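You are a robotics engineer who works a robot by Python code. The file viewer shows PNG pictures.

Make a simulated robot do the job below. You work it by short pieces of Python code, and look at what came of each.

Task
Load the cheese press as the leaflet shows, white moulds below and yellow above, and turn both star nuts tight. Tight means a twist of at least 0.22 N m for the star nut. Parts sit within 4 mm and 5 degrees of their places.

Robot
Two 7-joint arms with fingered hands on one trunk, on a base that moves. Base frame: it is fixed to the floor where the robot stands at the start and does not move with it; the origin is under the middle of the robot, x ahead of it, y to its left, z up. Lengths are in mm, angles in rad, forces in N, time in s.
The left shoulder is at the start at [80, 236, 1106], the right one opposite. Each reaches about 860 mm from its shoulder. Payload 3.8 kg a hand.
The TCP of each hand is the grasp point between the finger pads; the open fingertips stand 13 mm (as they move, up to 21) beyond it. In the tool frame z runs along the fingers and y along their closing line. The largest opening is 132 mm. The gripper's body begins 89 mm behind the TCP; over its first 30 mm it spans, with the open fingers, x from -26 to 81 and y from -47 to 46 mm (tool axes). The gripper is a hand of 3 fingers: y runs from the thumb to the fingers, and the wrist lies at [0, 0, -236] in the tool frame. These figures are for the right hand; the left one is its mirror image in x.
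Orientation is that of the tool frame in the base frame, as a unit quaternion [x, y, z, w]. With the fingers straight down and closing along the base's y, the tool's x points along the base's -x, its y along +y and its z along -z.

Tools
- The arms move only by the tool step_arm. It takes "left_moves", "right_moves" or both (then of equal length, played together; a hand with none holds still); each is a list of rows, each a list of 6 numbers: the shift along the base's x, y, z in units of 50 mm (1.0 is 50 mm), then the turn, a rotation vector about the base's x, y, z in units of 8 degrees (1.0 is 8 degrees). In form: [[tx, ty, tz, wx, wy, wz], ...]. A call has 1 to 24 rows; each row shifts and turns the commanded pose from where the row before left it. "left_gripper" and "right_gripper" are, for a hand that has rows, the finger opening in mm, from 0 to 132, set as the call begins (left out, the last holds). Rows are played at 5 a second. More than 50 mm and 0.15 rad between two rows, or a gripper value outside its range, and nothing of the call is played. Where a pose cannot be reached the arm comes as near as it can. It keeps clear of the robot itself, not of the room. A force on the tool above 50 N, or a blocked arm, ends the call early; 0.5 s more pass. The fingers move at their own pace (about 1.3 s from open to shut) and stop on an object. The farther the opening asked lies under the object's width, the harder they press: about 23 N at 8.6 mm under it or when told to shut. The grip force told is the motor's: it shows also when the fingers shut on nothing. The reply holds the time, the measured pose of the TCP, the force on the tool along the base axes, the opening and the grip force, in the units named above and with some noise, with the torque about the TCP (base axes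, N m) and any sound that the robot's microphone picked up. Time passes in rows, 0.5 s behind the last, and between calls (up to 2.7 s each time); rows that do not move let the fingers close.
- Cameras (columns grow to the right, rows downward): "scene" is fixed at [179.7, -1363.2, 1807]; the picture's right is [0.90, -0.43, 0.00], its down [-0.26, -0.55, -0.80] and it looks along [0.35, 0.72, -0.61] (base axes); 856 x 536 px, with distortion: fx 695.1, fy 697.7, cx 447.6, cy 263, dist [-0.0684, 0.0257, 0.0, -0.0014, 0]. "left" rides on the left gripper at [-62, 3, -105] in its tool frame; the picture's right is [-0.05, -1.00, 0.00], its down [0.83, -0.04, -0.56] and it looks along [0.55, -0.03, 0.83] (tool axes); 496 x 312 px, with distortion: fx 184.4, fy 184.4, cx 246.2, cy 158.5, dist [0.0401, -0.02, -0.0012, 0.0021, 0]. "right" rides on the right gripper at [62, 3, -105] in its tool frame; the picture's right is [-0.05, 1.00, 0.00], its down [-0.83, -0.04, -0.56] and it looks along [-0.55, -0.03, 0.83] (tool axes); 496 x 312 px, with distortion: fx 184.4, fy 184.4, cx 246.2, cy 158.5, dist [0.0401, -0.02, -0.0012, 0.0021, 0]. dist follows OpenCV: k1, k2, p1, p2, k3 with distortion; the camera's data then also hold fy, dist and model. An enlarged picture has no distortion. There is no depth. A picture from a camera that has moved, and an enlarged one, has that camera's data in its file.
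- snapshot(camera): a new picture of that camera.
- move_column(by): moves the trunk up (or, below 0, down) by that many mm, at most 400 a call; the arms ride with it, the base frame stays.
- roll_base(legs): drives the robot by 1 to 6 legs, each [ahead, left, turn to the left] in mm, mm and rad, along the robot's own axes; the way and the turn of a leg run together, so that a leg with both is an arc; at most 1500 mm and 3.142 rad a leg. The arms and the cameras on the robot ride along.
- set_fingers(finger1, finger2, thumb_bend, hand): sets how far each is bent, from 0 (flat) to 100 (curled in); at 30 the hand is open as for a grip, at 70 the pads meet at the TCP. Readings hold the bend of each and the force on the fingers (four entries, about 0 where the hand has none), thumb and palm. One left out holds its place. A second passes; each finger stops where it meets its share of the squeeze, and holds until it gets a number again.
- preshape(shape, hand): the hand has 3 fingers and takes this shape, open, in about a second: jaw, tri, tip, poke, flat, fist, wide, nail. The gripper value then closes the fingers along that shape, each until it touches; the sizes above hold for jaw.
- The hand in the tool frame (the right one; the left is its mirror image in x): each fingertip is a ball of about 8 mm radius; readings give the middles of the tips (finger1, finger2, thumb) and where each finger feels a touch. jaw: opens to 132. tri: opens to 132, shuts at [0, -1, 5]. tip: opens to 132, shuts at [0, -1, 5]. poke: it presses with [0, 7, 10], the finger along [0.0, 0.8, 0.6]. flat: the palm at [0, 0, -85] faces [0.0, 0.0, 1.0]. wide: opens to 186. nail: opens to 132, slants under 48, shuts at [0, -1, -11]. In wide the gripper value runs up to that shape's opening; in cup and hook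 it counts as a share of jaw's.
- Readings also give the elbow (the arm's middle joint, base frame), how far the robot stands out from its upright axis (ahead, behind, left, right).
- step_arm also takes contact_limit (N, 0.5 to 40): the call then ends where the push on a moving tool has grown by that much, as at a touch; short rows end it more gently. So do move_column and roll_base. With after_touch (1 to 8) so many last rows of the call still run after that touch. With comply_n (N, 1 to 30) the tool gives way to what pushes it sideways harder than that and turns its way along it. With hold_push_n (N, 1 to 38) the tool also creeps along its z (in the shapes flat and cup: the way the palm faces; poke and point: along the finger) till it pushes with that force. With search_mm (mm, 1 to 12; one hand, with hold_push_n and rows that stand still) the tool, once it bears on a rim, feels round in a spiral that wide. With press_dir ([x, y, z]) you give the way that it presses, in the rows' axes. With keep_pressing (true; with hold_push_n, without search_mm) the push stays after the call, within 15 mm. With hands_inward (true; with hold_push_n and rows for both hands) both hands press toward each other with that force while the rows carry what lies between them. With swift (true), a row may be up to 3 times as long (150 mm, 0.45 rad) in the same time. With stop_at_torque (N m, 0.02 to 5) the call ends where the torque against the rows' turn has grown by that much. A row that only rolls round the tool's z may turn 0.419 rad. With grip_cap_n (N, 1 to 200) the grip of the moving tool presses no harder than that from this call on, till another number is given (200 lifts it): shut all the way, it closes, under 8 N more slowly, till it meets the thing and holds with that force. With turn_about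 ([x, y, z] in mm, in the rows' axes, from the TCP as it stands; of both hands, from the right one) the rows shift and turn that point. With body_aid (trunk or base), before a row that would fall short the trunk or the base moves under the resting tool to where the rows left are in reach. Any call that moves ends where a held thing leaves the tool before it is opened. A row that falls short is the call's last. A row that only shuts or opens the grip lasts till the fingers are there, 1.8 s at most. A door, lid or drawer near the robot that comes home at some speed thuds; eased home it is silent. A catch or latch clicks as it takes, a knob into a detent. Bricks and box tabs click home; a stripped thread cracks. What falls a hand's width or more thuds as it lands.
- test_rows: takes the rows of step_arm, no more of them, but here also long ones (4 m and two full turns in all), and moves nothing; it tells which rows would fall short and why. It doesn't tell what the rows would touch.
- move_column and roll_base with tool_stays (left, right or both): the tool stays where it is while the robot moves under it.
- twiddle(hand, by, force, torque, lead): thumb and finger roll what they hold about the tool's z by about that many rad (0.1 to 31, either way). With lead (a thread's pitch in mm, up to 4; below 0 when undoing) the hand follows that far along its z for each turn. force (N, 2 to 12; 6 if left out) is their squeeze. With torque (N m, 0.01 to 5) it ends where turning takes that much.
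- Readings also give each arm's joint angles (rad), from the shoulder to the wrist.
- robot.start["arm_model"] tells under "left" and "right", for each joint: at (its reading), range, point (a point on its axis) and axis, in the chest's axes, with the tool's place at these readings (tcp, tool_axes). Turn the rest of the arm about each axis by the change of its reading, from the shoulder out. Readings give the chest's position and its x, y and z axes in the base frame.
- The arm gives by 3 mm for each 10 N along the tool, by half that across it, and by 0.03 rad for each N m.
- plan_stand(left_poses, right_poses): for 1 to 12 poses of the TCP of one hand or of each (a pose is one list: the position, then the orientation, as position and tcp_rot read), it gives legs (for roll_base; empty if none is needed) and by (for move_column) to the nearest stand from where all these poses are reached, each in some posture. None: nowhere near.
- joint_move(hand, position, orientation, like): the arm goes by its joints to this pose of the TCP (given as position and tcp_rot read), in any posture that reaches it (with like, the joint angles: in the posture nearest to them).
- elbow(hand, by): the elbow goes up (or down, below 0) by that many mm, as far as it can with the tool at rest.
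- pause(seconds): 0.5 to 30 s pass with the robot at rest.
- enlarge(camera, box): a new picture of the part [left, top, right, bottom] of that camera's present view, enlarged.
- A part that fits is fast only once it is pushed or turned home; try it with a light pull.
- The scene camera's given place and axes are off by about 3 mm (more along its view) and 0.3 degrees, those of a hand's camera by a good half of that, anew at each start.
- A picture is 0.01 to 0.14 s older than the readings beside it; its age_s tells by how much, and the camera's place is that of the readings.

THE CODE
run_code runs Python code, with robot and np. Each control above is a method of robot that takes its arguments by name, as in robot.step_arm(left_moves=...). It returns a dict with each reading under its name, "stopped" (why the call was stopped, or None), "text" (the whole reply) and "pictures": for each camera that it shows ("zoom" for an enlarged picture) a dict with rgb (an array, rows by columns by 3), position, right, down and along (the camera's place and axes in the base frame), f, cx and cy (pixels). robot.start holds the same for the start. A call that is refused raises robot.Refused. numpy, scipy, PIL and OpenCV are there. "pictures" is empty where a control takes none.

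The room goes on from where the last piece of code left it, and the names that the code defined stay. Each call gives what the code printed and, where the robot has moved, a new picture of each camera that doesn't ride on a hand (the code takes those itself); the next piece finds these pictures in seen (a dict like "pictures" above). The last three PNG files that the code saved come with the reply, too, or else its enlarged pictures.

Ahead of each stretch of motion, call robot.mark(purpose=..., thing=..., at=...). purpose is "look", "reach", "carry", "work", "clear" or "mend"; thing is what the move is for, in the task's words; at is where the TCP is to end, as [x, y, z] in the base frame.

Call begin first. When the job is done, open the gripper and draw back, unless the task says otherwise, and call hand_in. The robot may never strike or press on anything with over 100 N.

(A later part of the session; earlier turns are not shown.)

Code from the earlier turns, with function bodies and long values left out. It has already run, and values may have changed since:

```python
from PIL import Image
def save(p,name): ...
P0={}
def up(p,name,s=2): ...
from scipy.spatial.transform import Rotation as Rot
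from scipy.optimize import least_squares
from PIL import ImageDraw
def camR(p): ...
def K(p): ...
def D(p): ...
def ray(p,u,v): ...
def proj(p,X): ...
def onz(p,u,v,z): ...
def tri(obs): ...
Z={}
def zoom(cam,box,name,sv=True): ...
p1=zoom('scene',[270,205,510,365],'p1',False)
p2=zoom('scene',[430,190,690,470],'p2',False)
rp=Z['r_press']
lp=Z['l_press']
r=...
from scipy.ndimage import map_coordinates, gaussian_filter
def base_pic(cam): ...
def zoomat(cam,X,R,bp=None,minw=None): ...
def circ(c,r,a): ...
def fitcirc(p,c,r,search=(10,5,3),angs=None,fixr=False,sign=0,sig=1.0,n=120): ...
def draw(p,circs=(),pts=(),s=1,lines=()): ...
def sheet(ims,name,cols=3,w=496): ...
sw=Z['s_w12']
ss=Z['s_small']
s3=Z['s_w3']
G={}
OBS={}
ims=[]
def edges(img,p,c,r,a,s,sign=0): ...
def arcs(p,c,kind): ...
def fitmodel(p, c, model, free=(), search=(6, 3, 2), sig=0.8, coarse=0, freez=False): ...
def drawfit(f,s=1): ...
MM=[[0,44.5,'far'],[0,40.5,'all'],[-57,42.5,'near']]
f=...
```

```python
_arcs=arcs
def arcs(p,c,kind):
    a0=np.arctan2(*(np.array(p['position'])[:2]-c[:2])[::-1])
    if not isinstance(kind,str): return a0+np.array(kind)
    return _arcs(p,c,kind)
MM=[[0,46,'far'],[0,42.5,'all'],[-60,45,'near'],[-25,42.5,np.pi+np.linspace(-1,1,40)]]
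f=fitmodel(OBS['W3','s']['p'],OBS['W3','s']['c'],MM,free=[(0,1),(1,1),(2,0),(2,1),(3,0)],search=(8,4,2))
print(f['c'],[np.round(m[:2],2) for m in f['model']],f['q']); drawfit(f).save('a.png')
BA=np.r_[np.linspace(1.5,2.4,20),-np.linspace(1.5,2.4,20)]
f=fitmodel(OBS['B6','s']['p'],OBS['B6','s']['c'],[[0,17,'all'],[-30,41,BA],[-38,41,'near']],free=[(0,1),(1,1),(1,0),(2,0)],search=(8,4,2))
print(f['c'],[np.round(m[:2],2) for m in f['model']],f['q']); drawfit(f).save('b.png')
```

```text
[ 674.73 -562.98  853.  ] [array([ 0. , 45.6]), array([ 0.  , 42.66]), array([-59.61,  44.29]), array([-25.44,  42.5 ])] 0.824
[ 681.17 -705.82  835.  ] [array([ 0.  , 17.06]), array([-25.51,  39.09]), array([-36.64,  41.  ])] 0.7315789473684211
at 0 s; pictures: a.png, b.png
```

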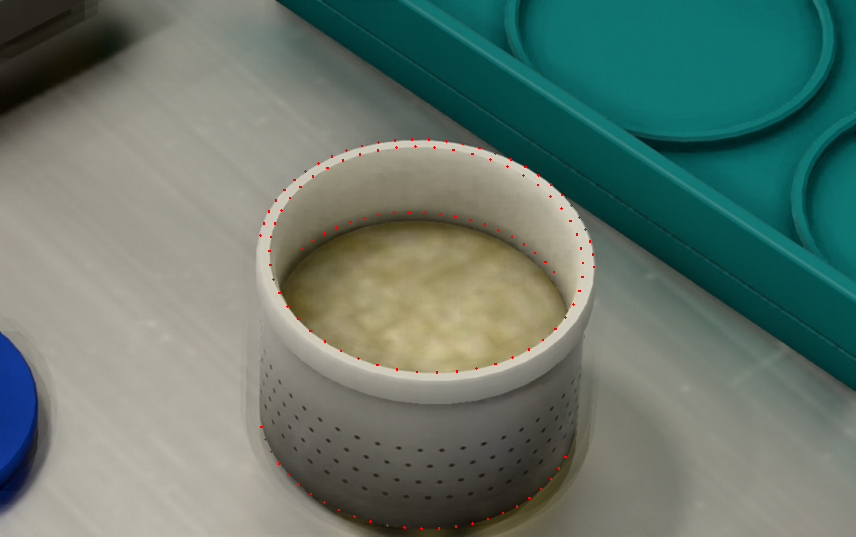

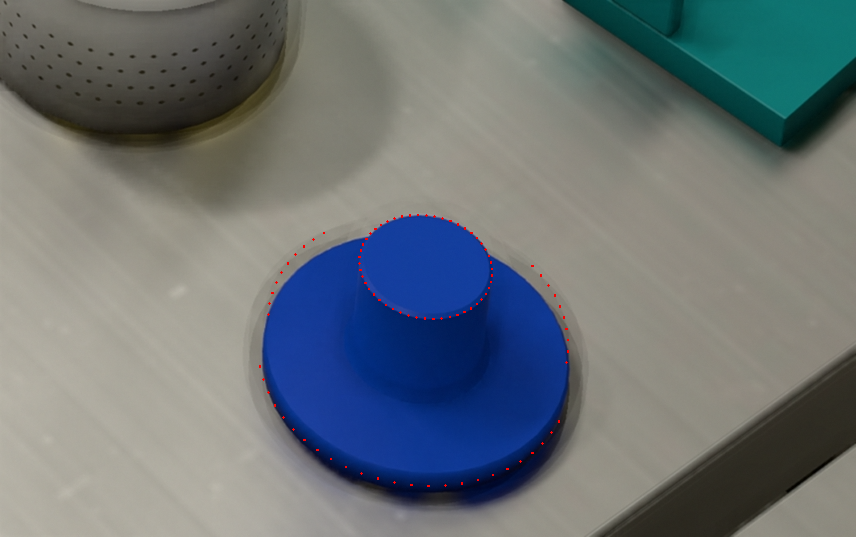

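```python
f=fitmodel(OBS['B6','s']['p'],OBS['B6','s']['c'],[[0,17,'all'],[-32,39.5,BA],[-40,39.5,'near']],free=[(0,1),(1,1),(1,0),(2,0)],search=(6,4,2))
print(f['c'],[np.round(m[:2],2) for m in f['model']],f['q'])
f=fitmodel(OBS['W3','s']['p'],OBS['W3','s']['c'],[[0,45.6,'far'],[0,42.6,'all'],[-29,42.5,np.pi+np.linspace(-1,1,40)]],free=[(2,0)],search=(4,2))
print(f['c'],[np.round(m[:2],2) for m in f['model']],f['q'])
MM=[[0,45.6,'far'],[0,42.6,'all']]
BM=[[0,17,'all'],[-32,39.6,BA]]
ims=[]
for k in G:
    f=fitmodel(OBS[k,'s']['p'],OBS[k,'s']['c'],MM if k[0]!='B' else [[0,17,'all']],coarse=3,search=(3,2))
    OBS[k,'s']=f;G[k]=f['c'];print(k,f['c'],round(f['q'],2))
for cam,ks in [('right',['W1','W2','Y1','Y2','Y3','B1','B3','B4']),('left',['W2','B1','B2'])]:
    for k in ks:
        p=zoomat(cam,G[k],70 if k[0]!='B' else 55,P0[cam])
        f=fitmodel(p,G[k],MM if k[0]!='B' else BM,coarse=14,search=(3,2))
        OBS[k,cam[0]]=f;print(k,cam,f['c'],f['c']-G[k],round(f['q'],2)); ims.append(drawfit(f))
sheet(ims[:6],'a.png');sheet(ims[6:],'b.png')
```

```text
[ 681.24 -705.86  835.  ] [array([ 0.  , 17.07]), array([-34.56,  40.02]), array([-38.98,  39.5 ])] 0.9105263157894737
[ 674.68 -562.96  853.  ] [array([ 0. , 45.6]), array([ 0. , 42.6]), array([-28.97,  42.5 ])] 0.85
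W1 [353.27 310.87 853.  ] 0.98
W2 [418.35 113.25 853.  ] 0.98
W3 [ 674.68 -562.97  853.  ] 0.86
Y1 [ 827.96 -171.32  853.  ] 0.91
Y2 [1001.97 -286.22  853.  ] 0.89
Y3 [1045.32 -534.86  853.  ] 0.84
B1 [491.98 325.96 835.  ] 0.94
B2 [565.79 127.21 835.  ] 0.81
B3 [741.13   4.25 835.  ] 0.96
B4 [955.36 -69.74 835.  ] 0.96
B5 [ 540.86 -504.12  835.  ] 0.98
B6 [ 681.17 -705.83  835.  ] 0.94
W1 right [345.8  311.83 853.  ] [-7.46  0.96  0.  ] 0.85
W2 right [412.46 112.   853.  ] [-5.89 -1.25  0.  ] 0.77
Y1 right [ 826.42 -175.93  853.  ] [-1.54 -4.61  0.  ] 0.64
Y2 right [1002.18 -292.22  853.  ] [ 0.21 -6.    0.  ] 0.72
Y3 right [1046.74 -544.21  853.  ] [ 1.41 -9.35  0.  ] 0.68
B1 right [485.78 327.76 835.  ] [-6.2  1.8  0. ] 0.78
B3 right [737.4    3.04 835.  ] [-3.73 -1.22  0.  ] 0.79
B4 right [953.21 -71.67 835.  ] [-2.15 -1.94  0.  ] 0.84
W2 left [403.17 105.14 853.  ] [-15.18  -8.11   0.  ] 0.55
B1 left [478.58 329.96 835.  ] [-13.41   4.     0.  ] 0.64
B2 left [555.52 124.96 835.  ] [-10.27  -2.25   0.  ] 0.48
at 0 s; pictures: a.png, b.png
```

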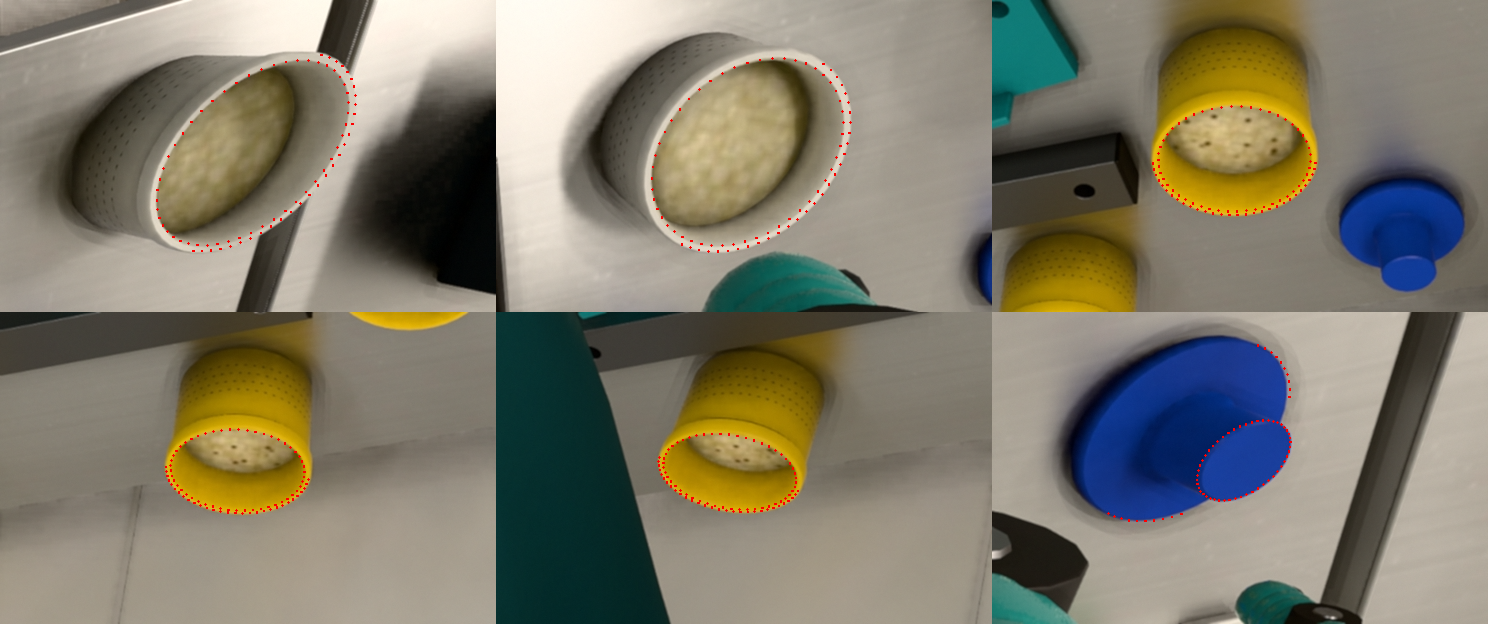

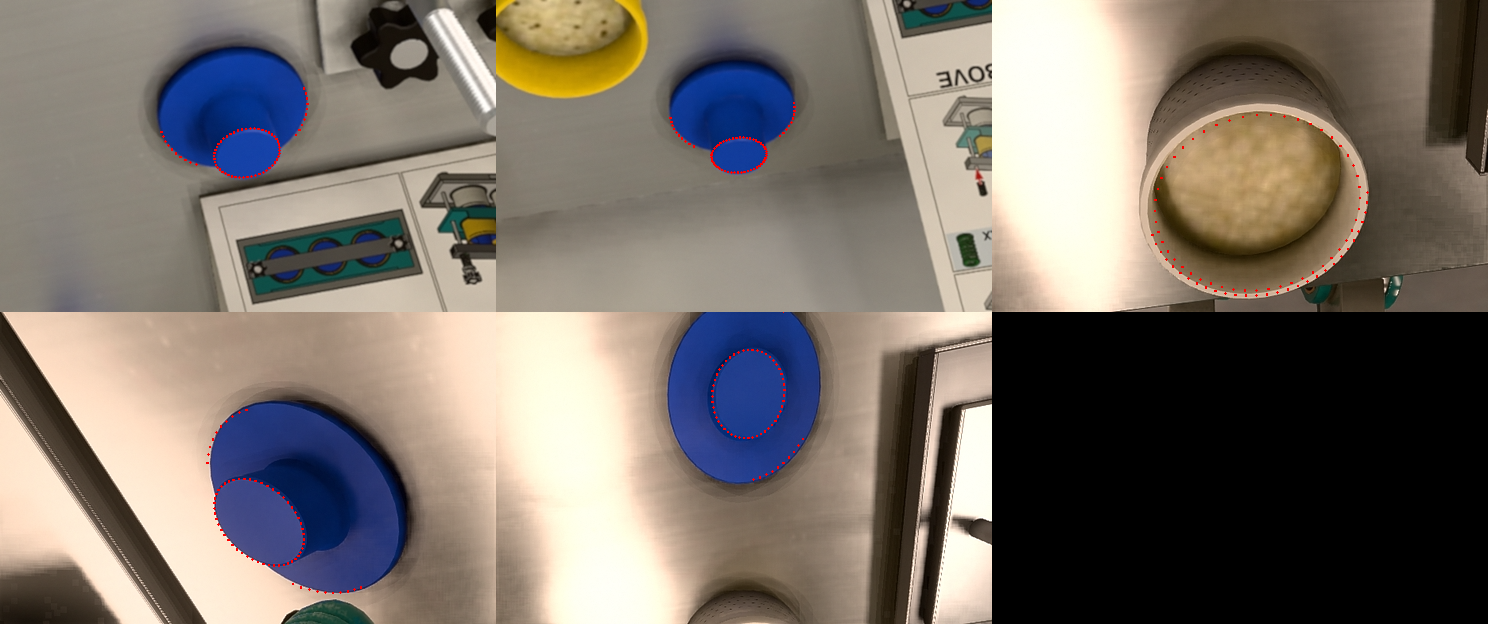

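```python
ims=[]
for k in ['W2','B1','B2']:
    f=fitmodel(OBS[k,'l']['p'],OBS[k,'l']['c']+[2,0,6],MM if k[0]!='B' else [[0,17,'all']],coarse=5,search=(8,4,2),freez=True)
    OBS[k,'l']=f;print(k,f['c'],f['q']);ims.append(drawfit(f))
G['R1']=onz(p1,271,182,826);G['R2']=onz(p1,357,259,826);G['R3']=onz(p1,450,345,826)
for k in ['R1','R2','R3']:
    p=zoomat('scene',G[k],60,P0['scene']);Z[k+'s']=p
    p=zoomat('right',G[k],65,P0['right']);Z[k+'r']=p
    print(G[k])
Z['R1l']=zoomat('left',G['R1']-[8,0,0],65,P0['left'])
sheet(ims,'a.png');draw(Z['R2s'],[(G['R2'],46),(G['R2'],50)]).save('b.png');sheet([draw(Z['R2r']),draw(Z['R1l'])],'c.png',2,750)
```

```text
W2 [408.04 108.39 861.22] 0.9
B1 [477.57 333.67 829.88] 0.9
B2 [555.47 125.28 839.96] 0.87
[525.34 -82.07 826.  ]
[ 549.22 -189.05  826.  ]
[ 571.87 -297.55  826.  ]
at 0 s; pictures: a.png, b.png, c.png
```

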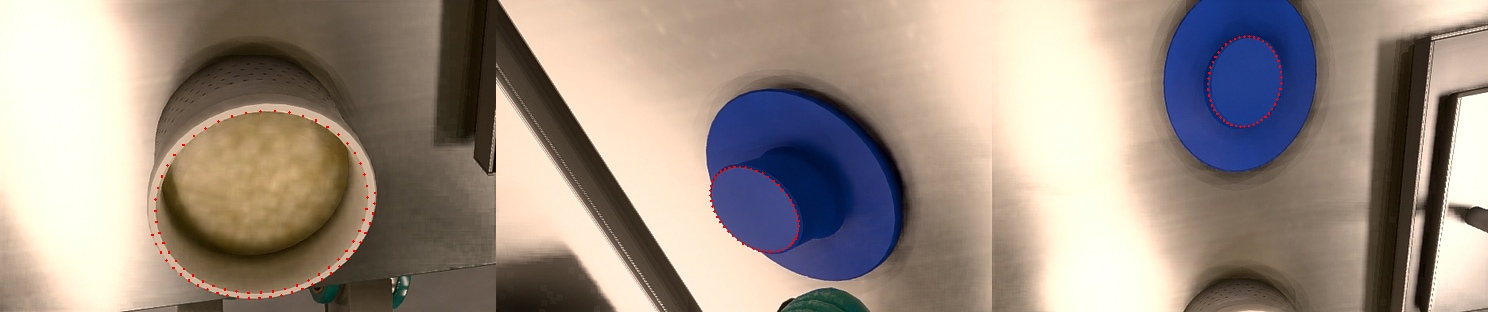

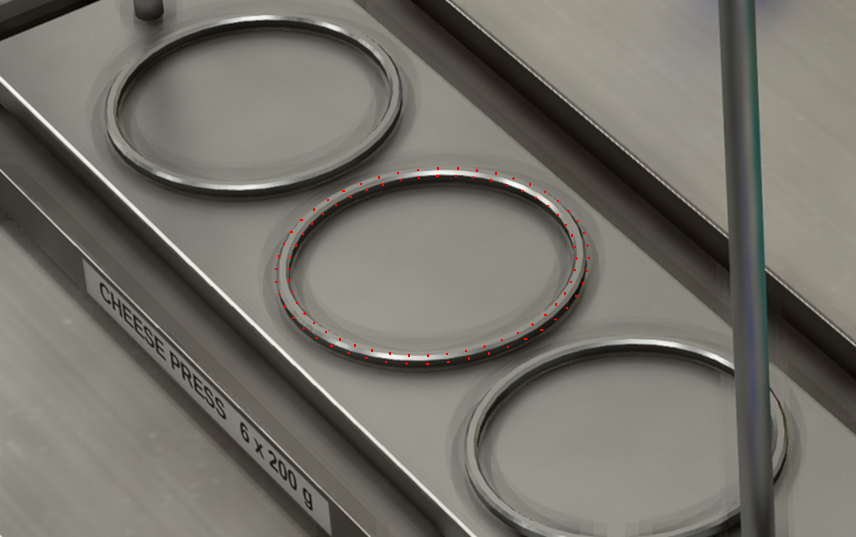

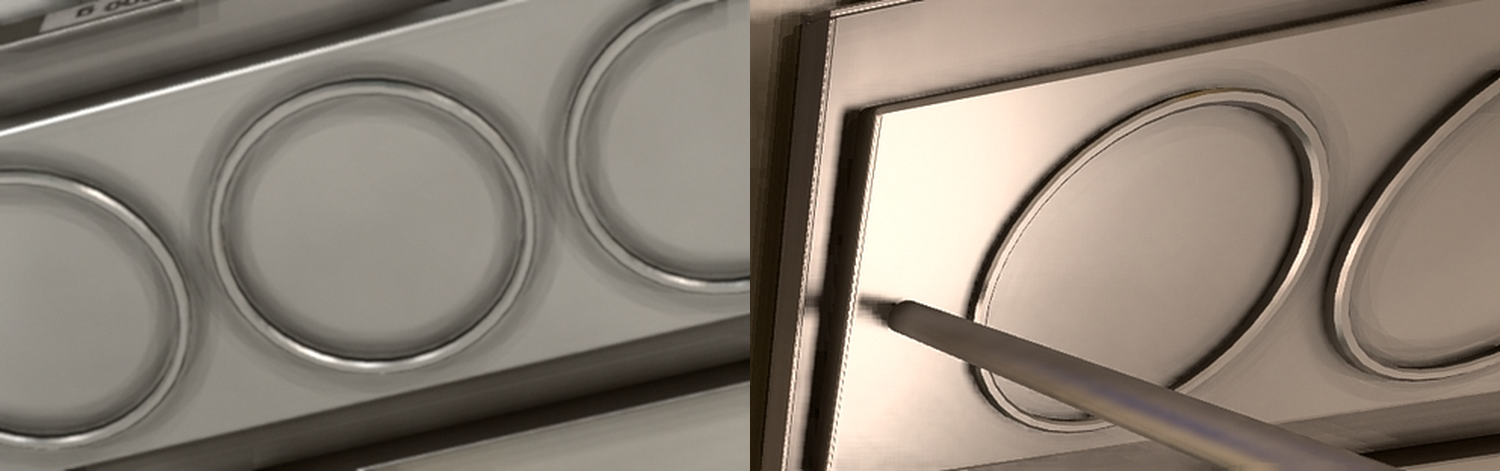

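```python
RM=[[0,49.3,'all'],[0,46.5,'all']]
ims=[]
for k in ['R1','R2','R3']:
    for c in 'srl':
        if k+c not in Z: continue
        f=fitmodel(Z[k+c],G[k]+({'s':[0,0,0],'r':[-4,-2,0],'l':[-8,-2,3]}[c]),[[0,49.2,'far'],[-3,49.6,'near'],[0,46.6,'near'],[-3,46.2,'far']],coarse=6,search=(3,2))
        OBS[k,c]=f;print(k,c,f['c'],round(f['q'],2));ims.append(drawfit(f))
sheet(ims,'a.png',3)
tl=Z['s_trayL'];tr=Z['s_trayR']
G['TH1']=onz(tl,269,244,808);G['TH2']=onz(tr,434,343,808);G['BH1']=onz(tl,525,81,820);G['BH2']=onz(tr,634,176,820)
G['RT1']=np.array([511.8,-6.8,1077]);G['RT2']=np.array([584.8,-365.6,1083.3])
G['N1']=onz(ss,525,305,830);G['N2']=onz(ss,606,368,830)
ims=[]
for k,r0 in [('TH1',6.5),('TH2',6.5),('BH1',6.5),('BH2',6.5),('N1',9),('N2',9)]:
    for cam in ['scene','right']:
        if cam=='right' and k in('TH2',): continue
        p=zoomat(cam,G[k],20,P0[cam],minw=50 if cam=='right' else 80)
        f=fitmodel(p,G[k],[[0,r0,'all']],free=[(0,1)],coarse=3 if cam=='scene' else 12,search=(4,3,2))
        OBS[k,cam[0]]=f;print(k,cam,f['c'],round(f['model'][0][1],2),round(f['q'],2));ims.append(drawfit(f))
sheet(ims,'b.png',4,370)
ims=[]
for k in ['RT1','RT2']:
    for cam in ['scene','right']:
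        p=zoomat(cam,G[k],15,P0[cam],minw=50 if cam=='right' else 70);Z[k+cam[0]]=p;ims.append(draw(p,pts=[G[k]]))
sheet(ims,'c.png',2,700)
```

```text
R1 s [525.96 -83.95 826.  ] 0.48
R1 r [521.05 -80.35 826.  ] 0.55
R1 l [517.69 -80.54 829.  ] 0.52
R2 s [ 549.2  -191.17  826.  ] 0.43
R2 r [ 545.39 -188.65  826.  ] 0.46
R3 s [ 570.2  -298.16  826.  ] 0.44
R3 r [ 568.99 -297.57  826.  ] 0.52
TH1 scene [ 751.63 -305.84  808.  ] 6.56 1.0
TH1 right [ 747.34 -304.73  808.  ] 6.48 1.0
TH2 scene [ 865.65 -647.44  808.  ] 6.58 1.0
BH1 scene [ 888.57 -270.7   820.  ] 6.5 1.0
BH1 right [ 885.17 -269.05  820.  ] 6.35 1.0
BH2 scene [ 964.87 -622.6   820.  ] 6.52 1.0
BH2 right [ 962.36 -622.91  820.  ] 6.1 0.7
N1 scene [670.68 140.42 830.  ] 9.01 1.0
N1 right [666.25 140.   830.  ] 9.15 1.0
N2 scene [683.58  79.59 830.  ] 9.02 1.0
N2 right [679.78  78.67 830.  ] 9.19 1.0
at 0 s; pictures: a.png, b.png, c.png
```

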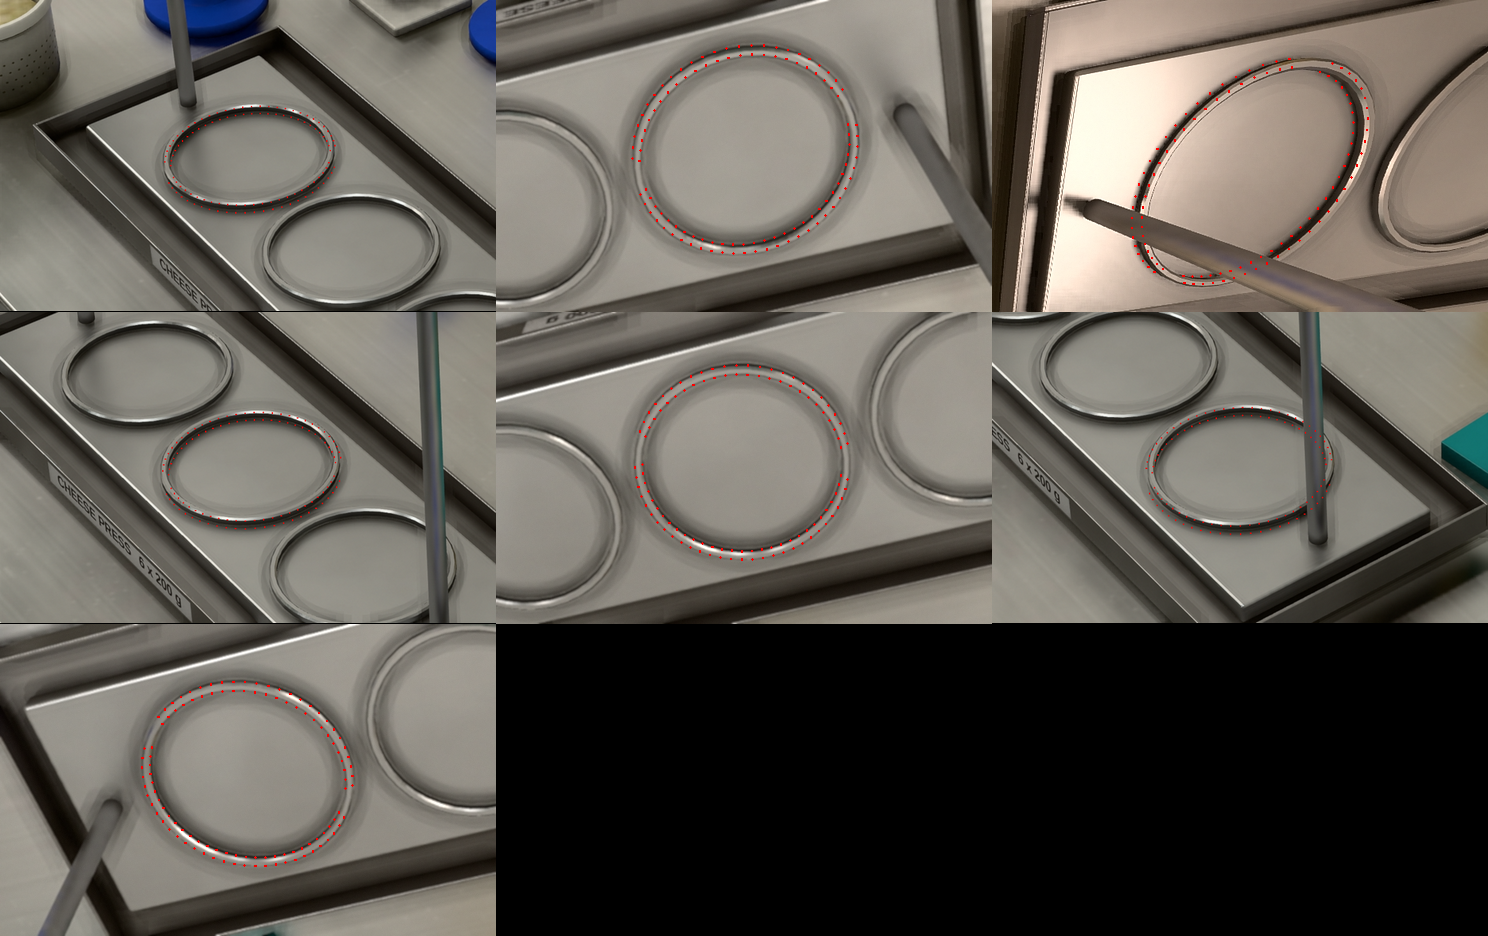

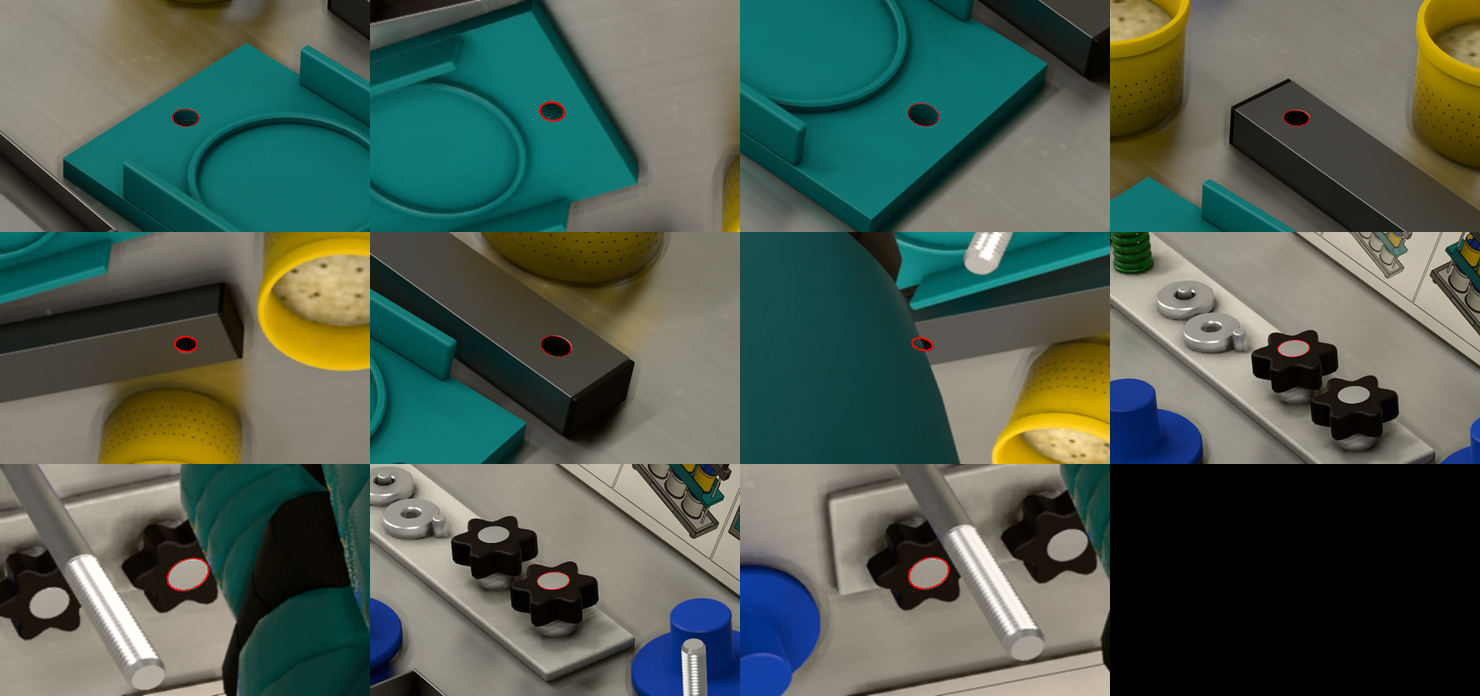

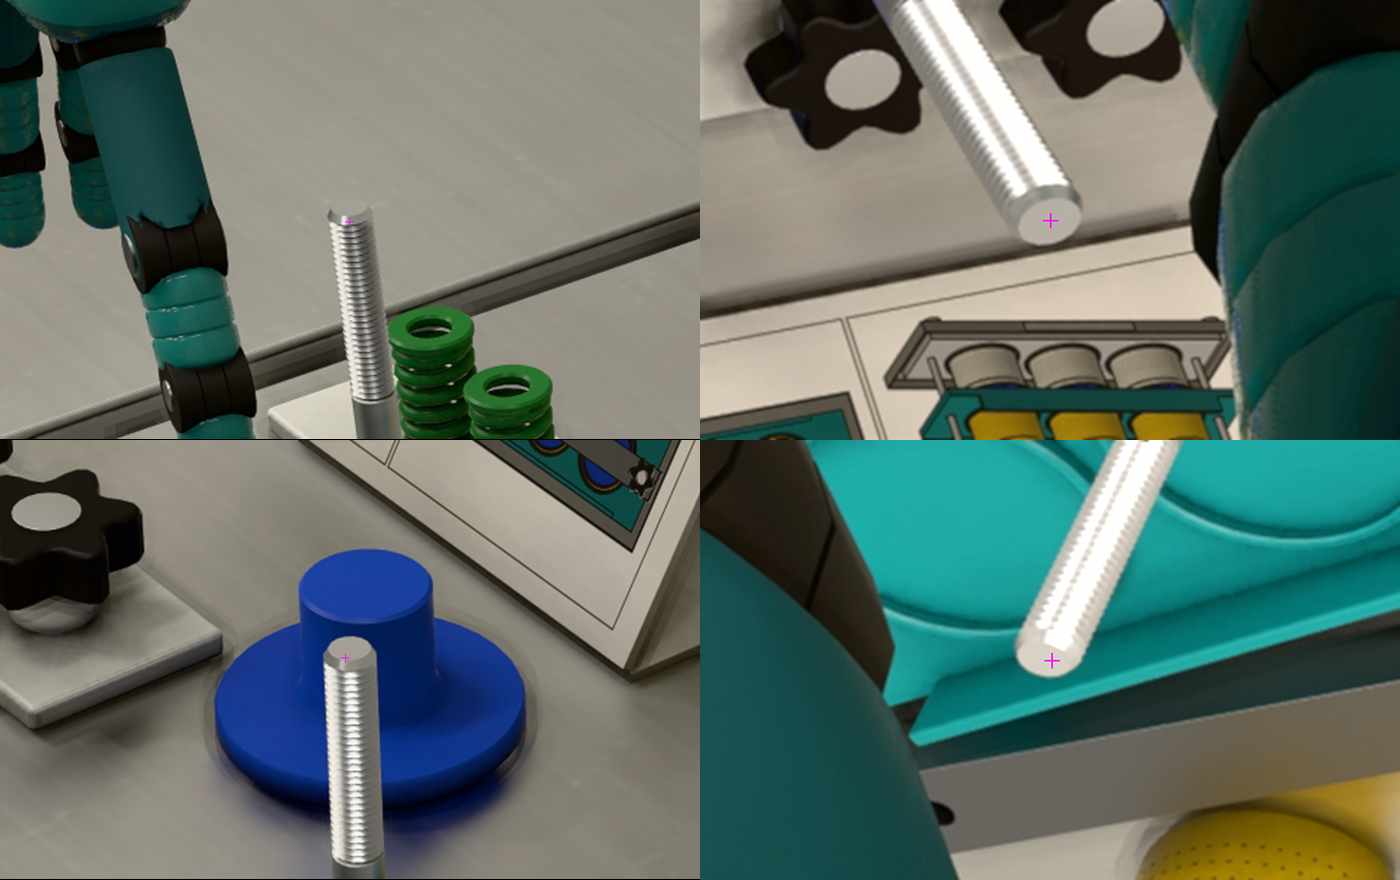

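```python
ims=[]
for k,c,(u,v) in [('RT1','s',(349,208)),('RT1','r',(347,221)),('RT2','s',(350,211)),('RT2','r',(350,221))]:
    p=Z[k+c];s=p['rgb'].shape[1]/700
    X=onz(p,u*s,v*s,1081)
    f=fitmodel(p,X,[[0,4,'all']],search=(3,2),free=[]);OBS[k,c]=f;print(k,c,X,f['c'],f['q']);ims.append(drawfit(f))
sheet(ims,'a.png',2,600)
# observations: (name, view id, cam, origin, dir, R(cam), sigma mm, dist or None)
VIEWS={};BO=[]
def addobs(name,f,cam,view,sig=.5,sd=None):
    p=f['p'];VIEWS.setdefault(view,dict(cam=cam,o=np.array(p['position'],float),R=camR(p)))
    BO[:]=[b for b in BO if not(b[0]==name and b[1]==view)]
    BO.append((name,view,np.array(f['c'],float),sig,sd))
for (k,c),f in OBS.items():
    cam={'s':'scene','r':'right','l':'left'}[c]
    sig=.4 if k[0]!='R' or k[1]=='T' else 1.2
    if (k,c)==('BH2','r'): sig=1
    addobs(k,f,cam,cam+'0',sig)
for nm,obs in {'PNL':[(p1,137,160,'scene'),(rp,377,60,'right'),(lp,161,256,'left')],'PFL':[(p1,281,99,'scene'),(lp,186,70,'left')],'PFR':[(p1,607,385,'scene'),(rp,90,221,'right')],'PNR':[(p1,452,463,'scene'),(rp,50,144,'right')],
    'RB1':[(p1,221,138,'scene'),(rp,367,114,'right'),(lp,197,171,'left')],'RB2':[(p1,513,406,'scene'),(rp,82,183,'right')]}.items():
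    for p,u,v,cam in obs: addobs(nm,dict(p=p,c=onz(p,u,v,824)),cam,cam+'0',1.3)
PAR=dict(px=547.,py=-188.,pyaw=-1.355,pz=824.,rtz=1081.,rsp=110.,pl=197.5,pw=60.,zW=857.,zB=837.,zT=808.,zBar=820.,zN=830.)
for k in G:
    if k[0] in 'WYBTN': PAR[k+'x']=G[k][0];PAR[k+'y']=G[k][1]
def point(k,P):
    u=np.array([np.cos(P['pyaw']),np.sin(P['pyaw']),0]);n=np.array([-u[1],u[0],0]);c=np.array([P['px'],P['py'],P['pz']])
    if k in('R1','R2','R3'): return c+u*P['rsp']*(int(k[1])-2)+[0,0,3]
    if k in('RB1','RB2'): return c+u*180*(2*int(k[2])-3)
    if k in('RT1','RT2'): return c+u*180*(2*int(k[2])-3)+[0,0,P['rtz']-P['pz']]
    if k in('PNL','PFL','PFR','PNR'): return c+u*P['pl']*(1 if k[2]=='R' else -1)+n*P['pw']*(1 if k[1]=='F' else -1)
    if k+'z' in P: z=P[k+'z']
    else: z=P['zT'] if k[:2]=='TH' else P['zBar'] if k[:2]=='BH' else P['zW'] if k[0] in 'WY' else P['zB'] if k[0]=='B' else P['zN']
    return np.array([P[k+'x'],P[k+'y'],z])
CAL={c:np.zeros(6) for c in ['scene','left','right']};VC={}
PRI=[]
def corrpose(o,R,cam,view=None,cal=None,vc=None):
    q=(cal or CAL)[cam]
    o2=o+R.T@q[:3];R2=Rot.from_rotvec(q[3:]*1e-3).as_matrix()@R
    w=(vc if vc is not None else VC).get(view)
    if w is not None: o2=o2+w[:3];R2=R2@Rot.from_rotvec(w[3:]*1e-3).as_matrix()
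    return o2,R2
def BA(verbose=True,vs=(.4,1.)):
    keys=list(PAR);vw=[v for v in VIEWS if VIEWS[v]['cam']!='scene'];n=len(keys)
    x0=np.r_[[PAR[k] for k in keys],CAL['scene'],CAL['left'],CAL['right'],np.concatenate([VC.get(v,np.zeros(6)) for v in vw])]
    def un(x): return dict(zip(keys,x[:n])),dict(scene=x[n:n+6],left=x[n+6:n+12],right=x[n+12:n+18]),{v:x[n+18+6*i:n+24+6*i] for i,v in enumerate(vw)}
    def obsres(P,cal,vc):
        poses={v:corrpose(V['o'],V['R'],V['cam'],v,cal,vc) for v,V in VIEWS.items()};out=[]
        for k,v,c,sig,sd in BO:
            V=VIEWS[v];m=V['R']@(c-V['o']);L=np.linalg.norm(m);d=m/L
            o,R=poses[v];X=R@(point(k,P)-o);e=X-d*(X@d)
            out.append(np.r_[e,(X@d-L) if sd else 0])
        return np.array(out)
    W=np.array([[1/b[3]]*3+[1/b[4] if b[4] else 0] for b in BO])
    def res(x):
        P,cal,vc=un(x);e=(obsres(P,cal,vc)*W)
        nr=np.linalg.norm(e,axis=1,keepdims=True);e=e/np.sqrt(np.sqrt(1+(nr/2)**2))
        r=[e.ravel(),cal['scene']/[3,3,5,5,5,5],cal['left']/[1.8,1.8,2.5,3,3,3],cal['right']/[1.8,1.8,2.5,3,3,3]]
        r+=[vc[v]/([vs[0]]*3+[vs[1]]*3) for v in vw]
        r.append([(np.hypot(P[a+'1x']-P[a+'2x'],P[a+'1y']-P[a+'2y'])-360)/.3 for a in('TH','BH')])
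        r.append([fn(P) for fn in PRI]); r.append((x[:n]-x0[:n])*1e-3)
        return np.concatenate(r)
    sol=least_squares(res,x0,x_scale='jac');P,cal,vc=un(sol.x)
    PAR.update(P);CAL.update(cal);VC.update(vc)
    sd=np.sqrt(np.diag(np.linalg.inv(sol.jac.T@sol.jac)))
    if verbose:
        print({k:(round(float(P[k]),4 if k=='pyaw' else 1),round(float(s),1)) for k,s in zip(keys,sd) if verbose==2 or k[0] in 'pzr'});print(CAL)
        print([(b[0],b[1],round(float(np.linalg.norm(e[:3])),1),round(float(e[3]),1)) for b,e in zip(BO,obsres(P,cal,vc)) if np.linalg.norm(e[:3])>1.5*b[3] or (b[4] and abs(e[3])>1.5*b[4])])
PRI.append(lambda P:(P['zW']-P['zB']-20)/2)
BA(2)
```

```text
RT1 s [ 511.87   -7.86 1081.  ] [ 511.95   -7.49 1081.  ] 0.89
RT1 r [ 508.37   -9.48 1081.  ] [ 508.45   -9.21 1081.  ] 1.0
RT2 s [ 587.79 -360.76 1081.  ] [ 588.07 -359.75 1081.  ] 0.97
RT2 r [ 587.35 -367.62 1081.  ] [ 586.92 -368.54 1081.  ] 0.87
{'px': (541.0, 1.4), 'py': (-187.5, 1.4), 'pyaw': (-1.3573, 0.0), 'pz': (826.3, 1.7), 'rtz': (1087.5, 1.5), 'rsp': (110.0, 0.7), 'pl': (197.0, 0.6), 'pw': (59.3, 0.5), 'zW': (861.5, 1.7), 'zB': (842.1, 1.8), 'zT': (811.3, 1.7), 'zBar': (823.1, 1.8), 'zN': (837.9, 1.8), 'W1x': (343.1, 1.7), 'W1y': (306.2, 1.6), 'W2x': (408.7, 1.5), 'W2y': (108.7, 1.4), 'W3x': (664.9, 1.6), 'W3y': (-564.8, 1.6), 'Y1x': (815.8, 1.5), 'Y1y': (-174.8, 1.7), 'Y2x': (988.3, 1.7), 'Y2y': (-289.0, 1.9), 'Y3x': (1031.5, 1.8), 'Y3y': (-536.3, 1.9), 'B1x': (481.6, 1.7), 'B1y': (323.7, 1.6), 'B2x': (555.5, 1.6), 'B2y': (125.1, 1.4), 'B3x': (730.1, 1.6), 'B3y': (2.0, 1.6), 'B4x': (942.8, 1.7), 'B4y': (-71.8, 1.8), 'B5x': (532.7, 1.5), 'B5y': (-505.1, 1.5), 'B6x': (672.4, 1.7), 'B6y': (-705.6, 1.6), 'TH1x': (743.3, 1.6), 'TH1y': (-303.0, 1.6), 'TH2x': (857.7, 1.8), 'TH2y': (-644.3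, 1.7), 'BH1x': (880.0, 1.6), 'BH1y': (-267.4, 1.7), 'BH2x': (956.5, 1.9), 'BH2y': (-619.1, 1.8), 'N1x': (659.4, 1.6), 'N1y': (137.0, 1.6), 'N2x': (672.5, 1.6), 'N2y': (76.3, 1.6)}
{'scene': array([ 0.02,  0.27,  0.6 , -1.4 ,  5.44, -0.39]), 'left': array([ 0.07, -0.54,  0.91, -0.3 , -0.19, -2.32]), 'right': array([ 0.05,  0.29, -1.53, -1.8 , -1.11, -0.11])}
[]
at 0 s; pictures: a.png
```

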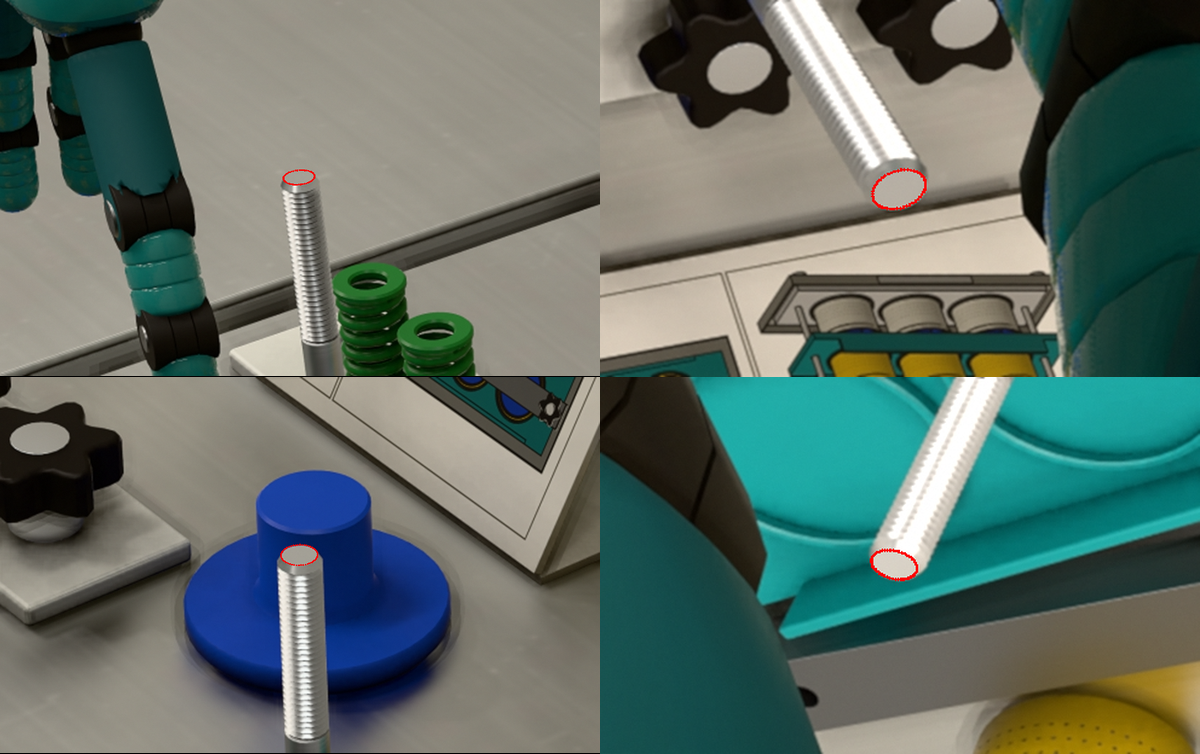

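```python
def cp(p,cam,view=None):
    o,R=corrpose(np.array(p['position'],float),camR(p),cam,view)
    q=dict(p);q.update(position=o,right=R[0],down=R[1],along=R[2]);return q
S0=cp(P0['scene'],'scene');ctl=cp(tl,'scene');ctr=cp(tr,'scene');css=cp(ss,'scene');csw=cp(sw,'scene')
pt=lambda k:point(k,PAR)
def frame(a,b):
    u=(b-a);u[2]=0;u/=np.linalg.norm(u);return (a+b)/2,u,np.array([-u[1],u[0],0])
tc,tu,tn=frame(pt('TH1'),pt('TH2'));bc,bu,bn=frame(pt('BH1'),pt('BH2'));pc,pu,pn=frame(pt('RB1'),pt('RB2'))
print('tray',tc,tu,np.degrees(np.arctan2(tn[1],tn[0])),'bar',bc,bu,np.degrees(np.arctan2(bn[1],bn[0])),'press',pc,pu,np.degrees(np.arctan2(pn[1],pn[0])))
loc=lambda X,c,u,n:np.array([(X-c)@u,(X-c)@n,X[2]])
for nm,p,u,v,z in [('c',ctl,121,294,811.3),('c',ctl,345,153,811.3),('c',ctr,595,279,811.3),('c',ctr,366,480,811.3),('fl base',ctl,195,345,811.3),('fl base',ctl,410,203,811.3),('fl base',ctr,272,406,811.3),('flb',ctr,491,220,811.3)]:
    print(nm,loc(onz(p,u,v,z),tc,tu,tn))
for z in(829,831,833): print(z,[loc(onz(p,u,v,z),tc,tu,tn) for p,u,v in [(ctl,194,301),(ctl,411,161),(ctr,273,362),(ctr,496,175)]])
for p,u,v in [(ctl,446,69),(ctl,517,34),(ctr,735,196),(ctr,657,245)]: print('bar',loc(onz(p,u,v,823.1),bc,bu,bn))
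print('table',[onz(S0,u,v,801) for u,v in[(202,205),(486,518),(724,345),(345,155)]])
print('leaflet',[onz(S0,u,v,801) for u,v in[(353,162),(440,224),(494,199)]])
print('board',[onz(css,u,v,806) for u,v in[(145,128),(598,496),(717,447)]])
zoom('scene',[312,152,372,195],'s_spr');zoom('scene',[328,172,398,228],'s_nut')
```

```text
tray [ 800.54 -473.61  811.29] [ 0.32 -0.95  0.  ] 18.530101985545695 bar [ 918.28 -443.23  823.09] [ 0.21 -0.98  0.  ] 12.271494210865992 press [ 541.   -187.54  826.34] [ 0.21 -0.98  0.  ] 12.23522538119611
c [-199.58  -62.8   811.3 ]
c [-199.55   64.13  811.3 ]
c [200.34  62.56 811.3 ]
c [200.01 -64.4  811.3 ]
fl base [-158.01  -63.41  811.3 ]
fl base [-159.06   59.28  811.3 ]
fl base [159.8  -60.57 811.3 ]
flb [159.77  60.74 811.3 ]
829 [array([-162.07,  -60.07,  829.  ]), array([-162.54,   62.61,  829.  ]), array([157.02, -59.57, 829.  ]), array([157.07,  63.19, 829.  ])]
831 [array([-160.42,  -61.73,  831.  ]), array([-160.88,   60.7 ,  831.  ]), array([158.02, -61.23, 831.  ]), array([158.07,  61.28, 831.  ])]
833 [array([-158.77,  -63.39,  833.  ]), array([-159.23,   58.79,  833.  ]), array([159.03, -62.89, 833.  ]), array([159.07,  59.37, 833.  ])]
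bar [-206.54  -20.17  823.1 ]
bar [-206.44   19.39  823.1 ]
bar [206.98  19.72 823.1 ]
bar [205.83 -19.34 823.1 ]
table [array([259.49, 359.89, 801.  ]), array([ 509.99, -808.86,  801.  ]), array([1146.84, -671.95,  801.  ]), array([701.12, 455.12, 801.  ])]
leaflet [array([708.51, 403.32, 801.  ]), array([802.11,  -6.64, 801.  ]), array([985.97,  39.23, 801.  ])]
board [array([571.26, 406.56, 806.  ]), array([650.83,  35.37, 806.  ]), array([707.76,  47.43, 806.  ])]
at 0 s; pictures: s_spr.png, s_nut.png
```

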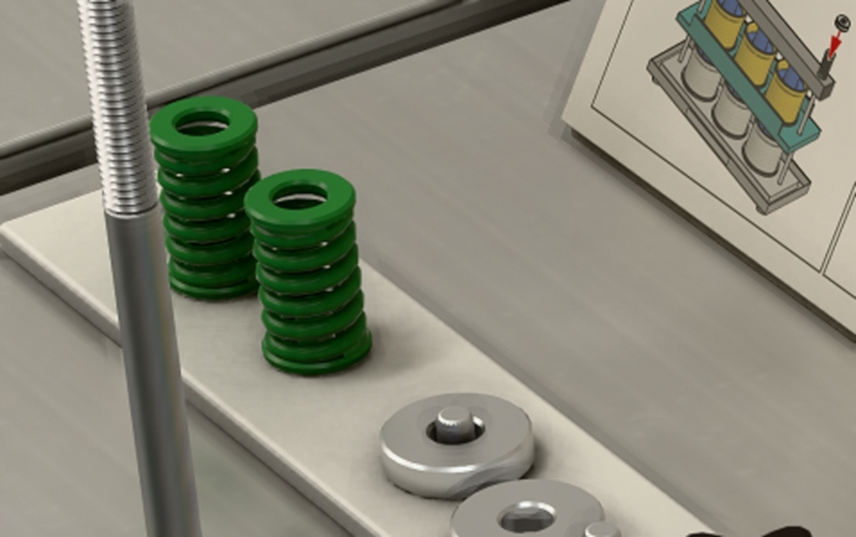

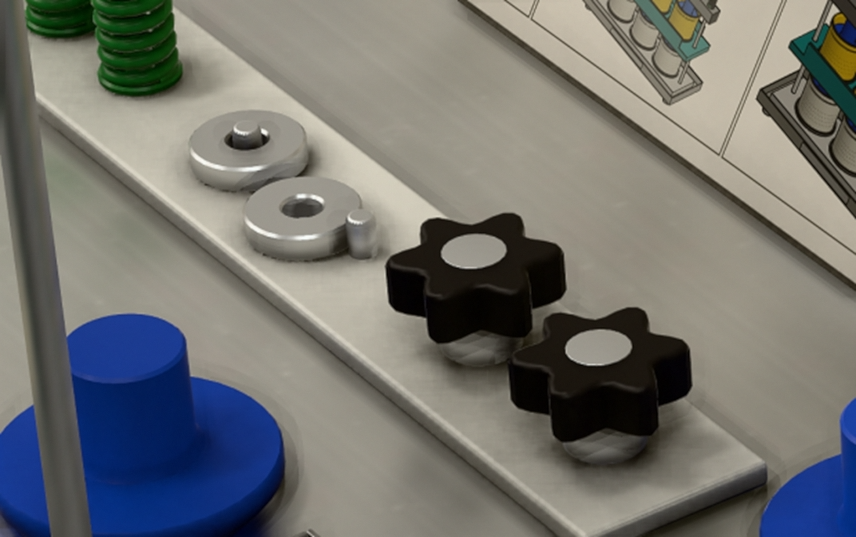

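```python
AM=robot.start['arm_model']
RD=np.array([[-1,0,0],[0,1,0],[0,0,-1.]])
def Rz(deg): return Rot.from_euler('z',deg,degrees=True).as_matrix()
def ori(yaw,tilt=0,tdir=0):
    # yaw of the closing line; fingers lean by tilt (deg) toward heading tdir (deg)
    ax=Rz(tdir)@np.array([0,-1,0.])
    return Rot.from_rotvec(ax*np.radians(tilt)).as_matrix()@Rz(yaw)@RD
def pose(X,R): return [float(x) for x in X]+[float(x) for x in Rot.from_matrix(R).as_quat()]
for k in ['W1','W2','W3','Y1','Y2','Y3','B4']:
    X=pt(k)-[0,0,15]
    h='left' if k in('W1','W2','B4') else 'right'
    r=robot.plan_stand(**{h+'_poses':[pose(X,ori(12))]})
    print(k,h,r['text'])
r=robot.plan_stand(right_poses=[pose(pt(k)-[0,0,15],ori(12)) for k in['Y1','Y2','Y3','R1','R2','R3','W3']]);print(r)
for t in (20,35,45):
    r=robot.plan_stand(right_poses=[pose(pt(k)-[0,0,15],ori(12,t,12)) for k in['Y1','Y2','Y3']]);print(t,r['text'])
```

```text
W1 left legs: []
by: 0.0
W2 left legs: []
by: 0.0
W3 right legs: [[150.0, -150.0, 0.0]]
by: 0.0
Y1 right legs: [[225.0, 0.0, 0.0], [0.0, 0.0, 0.262]]
by: 0.0
Y2 right legs: [[300.0, -225.0, 0.0], [0.0, 0.0, 0.524]]
by: 0.0
Y3 right legs: [[300.0, -450.0, 0.0], [0.0, 0.0, 1.047]]
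by: 0.0
B4 left legs: [[300.0, -300.0, 0.0], [0.0, 0.0, -0.262]]
by: 0.0
{'stopped': None, 'text': 'legs: [[225.0, -450.0, 0.0], [0.0, 0.0, 1.047]]\nby: -200.0', 'legs': [[225.0, -450.0, 0.0], [0.0, 0.0, 1.047]], 'by': -200.0, 'pictures': {}}
20 legs: [[300.0, -225.0, 0.0], [0.0, 0.0, 0.524]]
by: 0.0
35 legs: [[300.0, -225.0, 0.0], [0.0, 0.0, 0.262]]
by: 0.0
45 legs: [[300.0, -150.0, 0.0], [0.0, 0.0, 0.262]]
by: 0.0
at 0 s; pictures: scene
```

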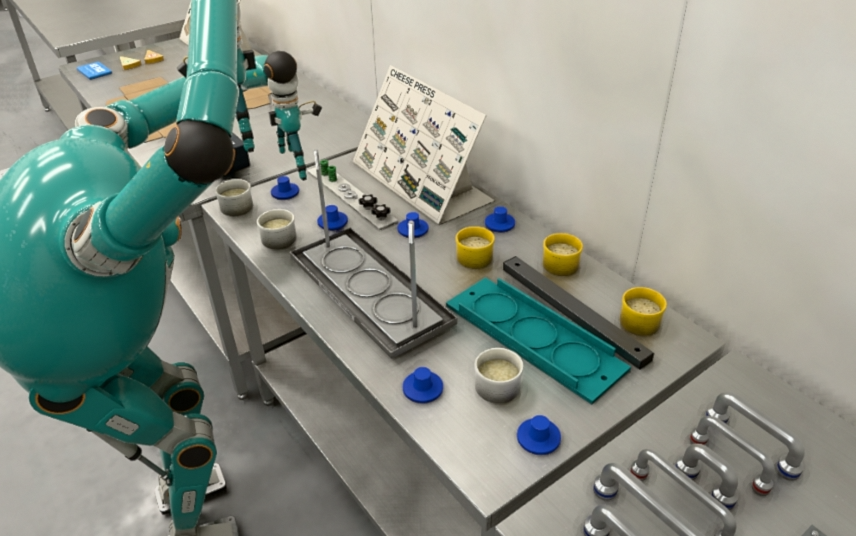

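```python
a=zoom('scene',[0,80,400,536],'s_body',False);b=zoom('left',[180,150,400,312],'l_body',False)
a=cp(a,'scene');b=cp(b,'left')
draw(a,s=1.5).save('a.png');draw(b,s=2).save('b.png')
c=zoom('right',[100,0,496,140],'r_body',False);draw(c,s=2).save('c.png')
```

```text
at 0 s; pictures: a.png, b.png, c.png
```

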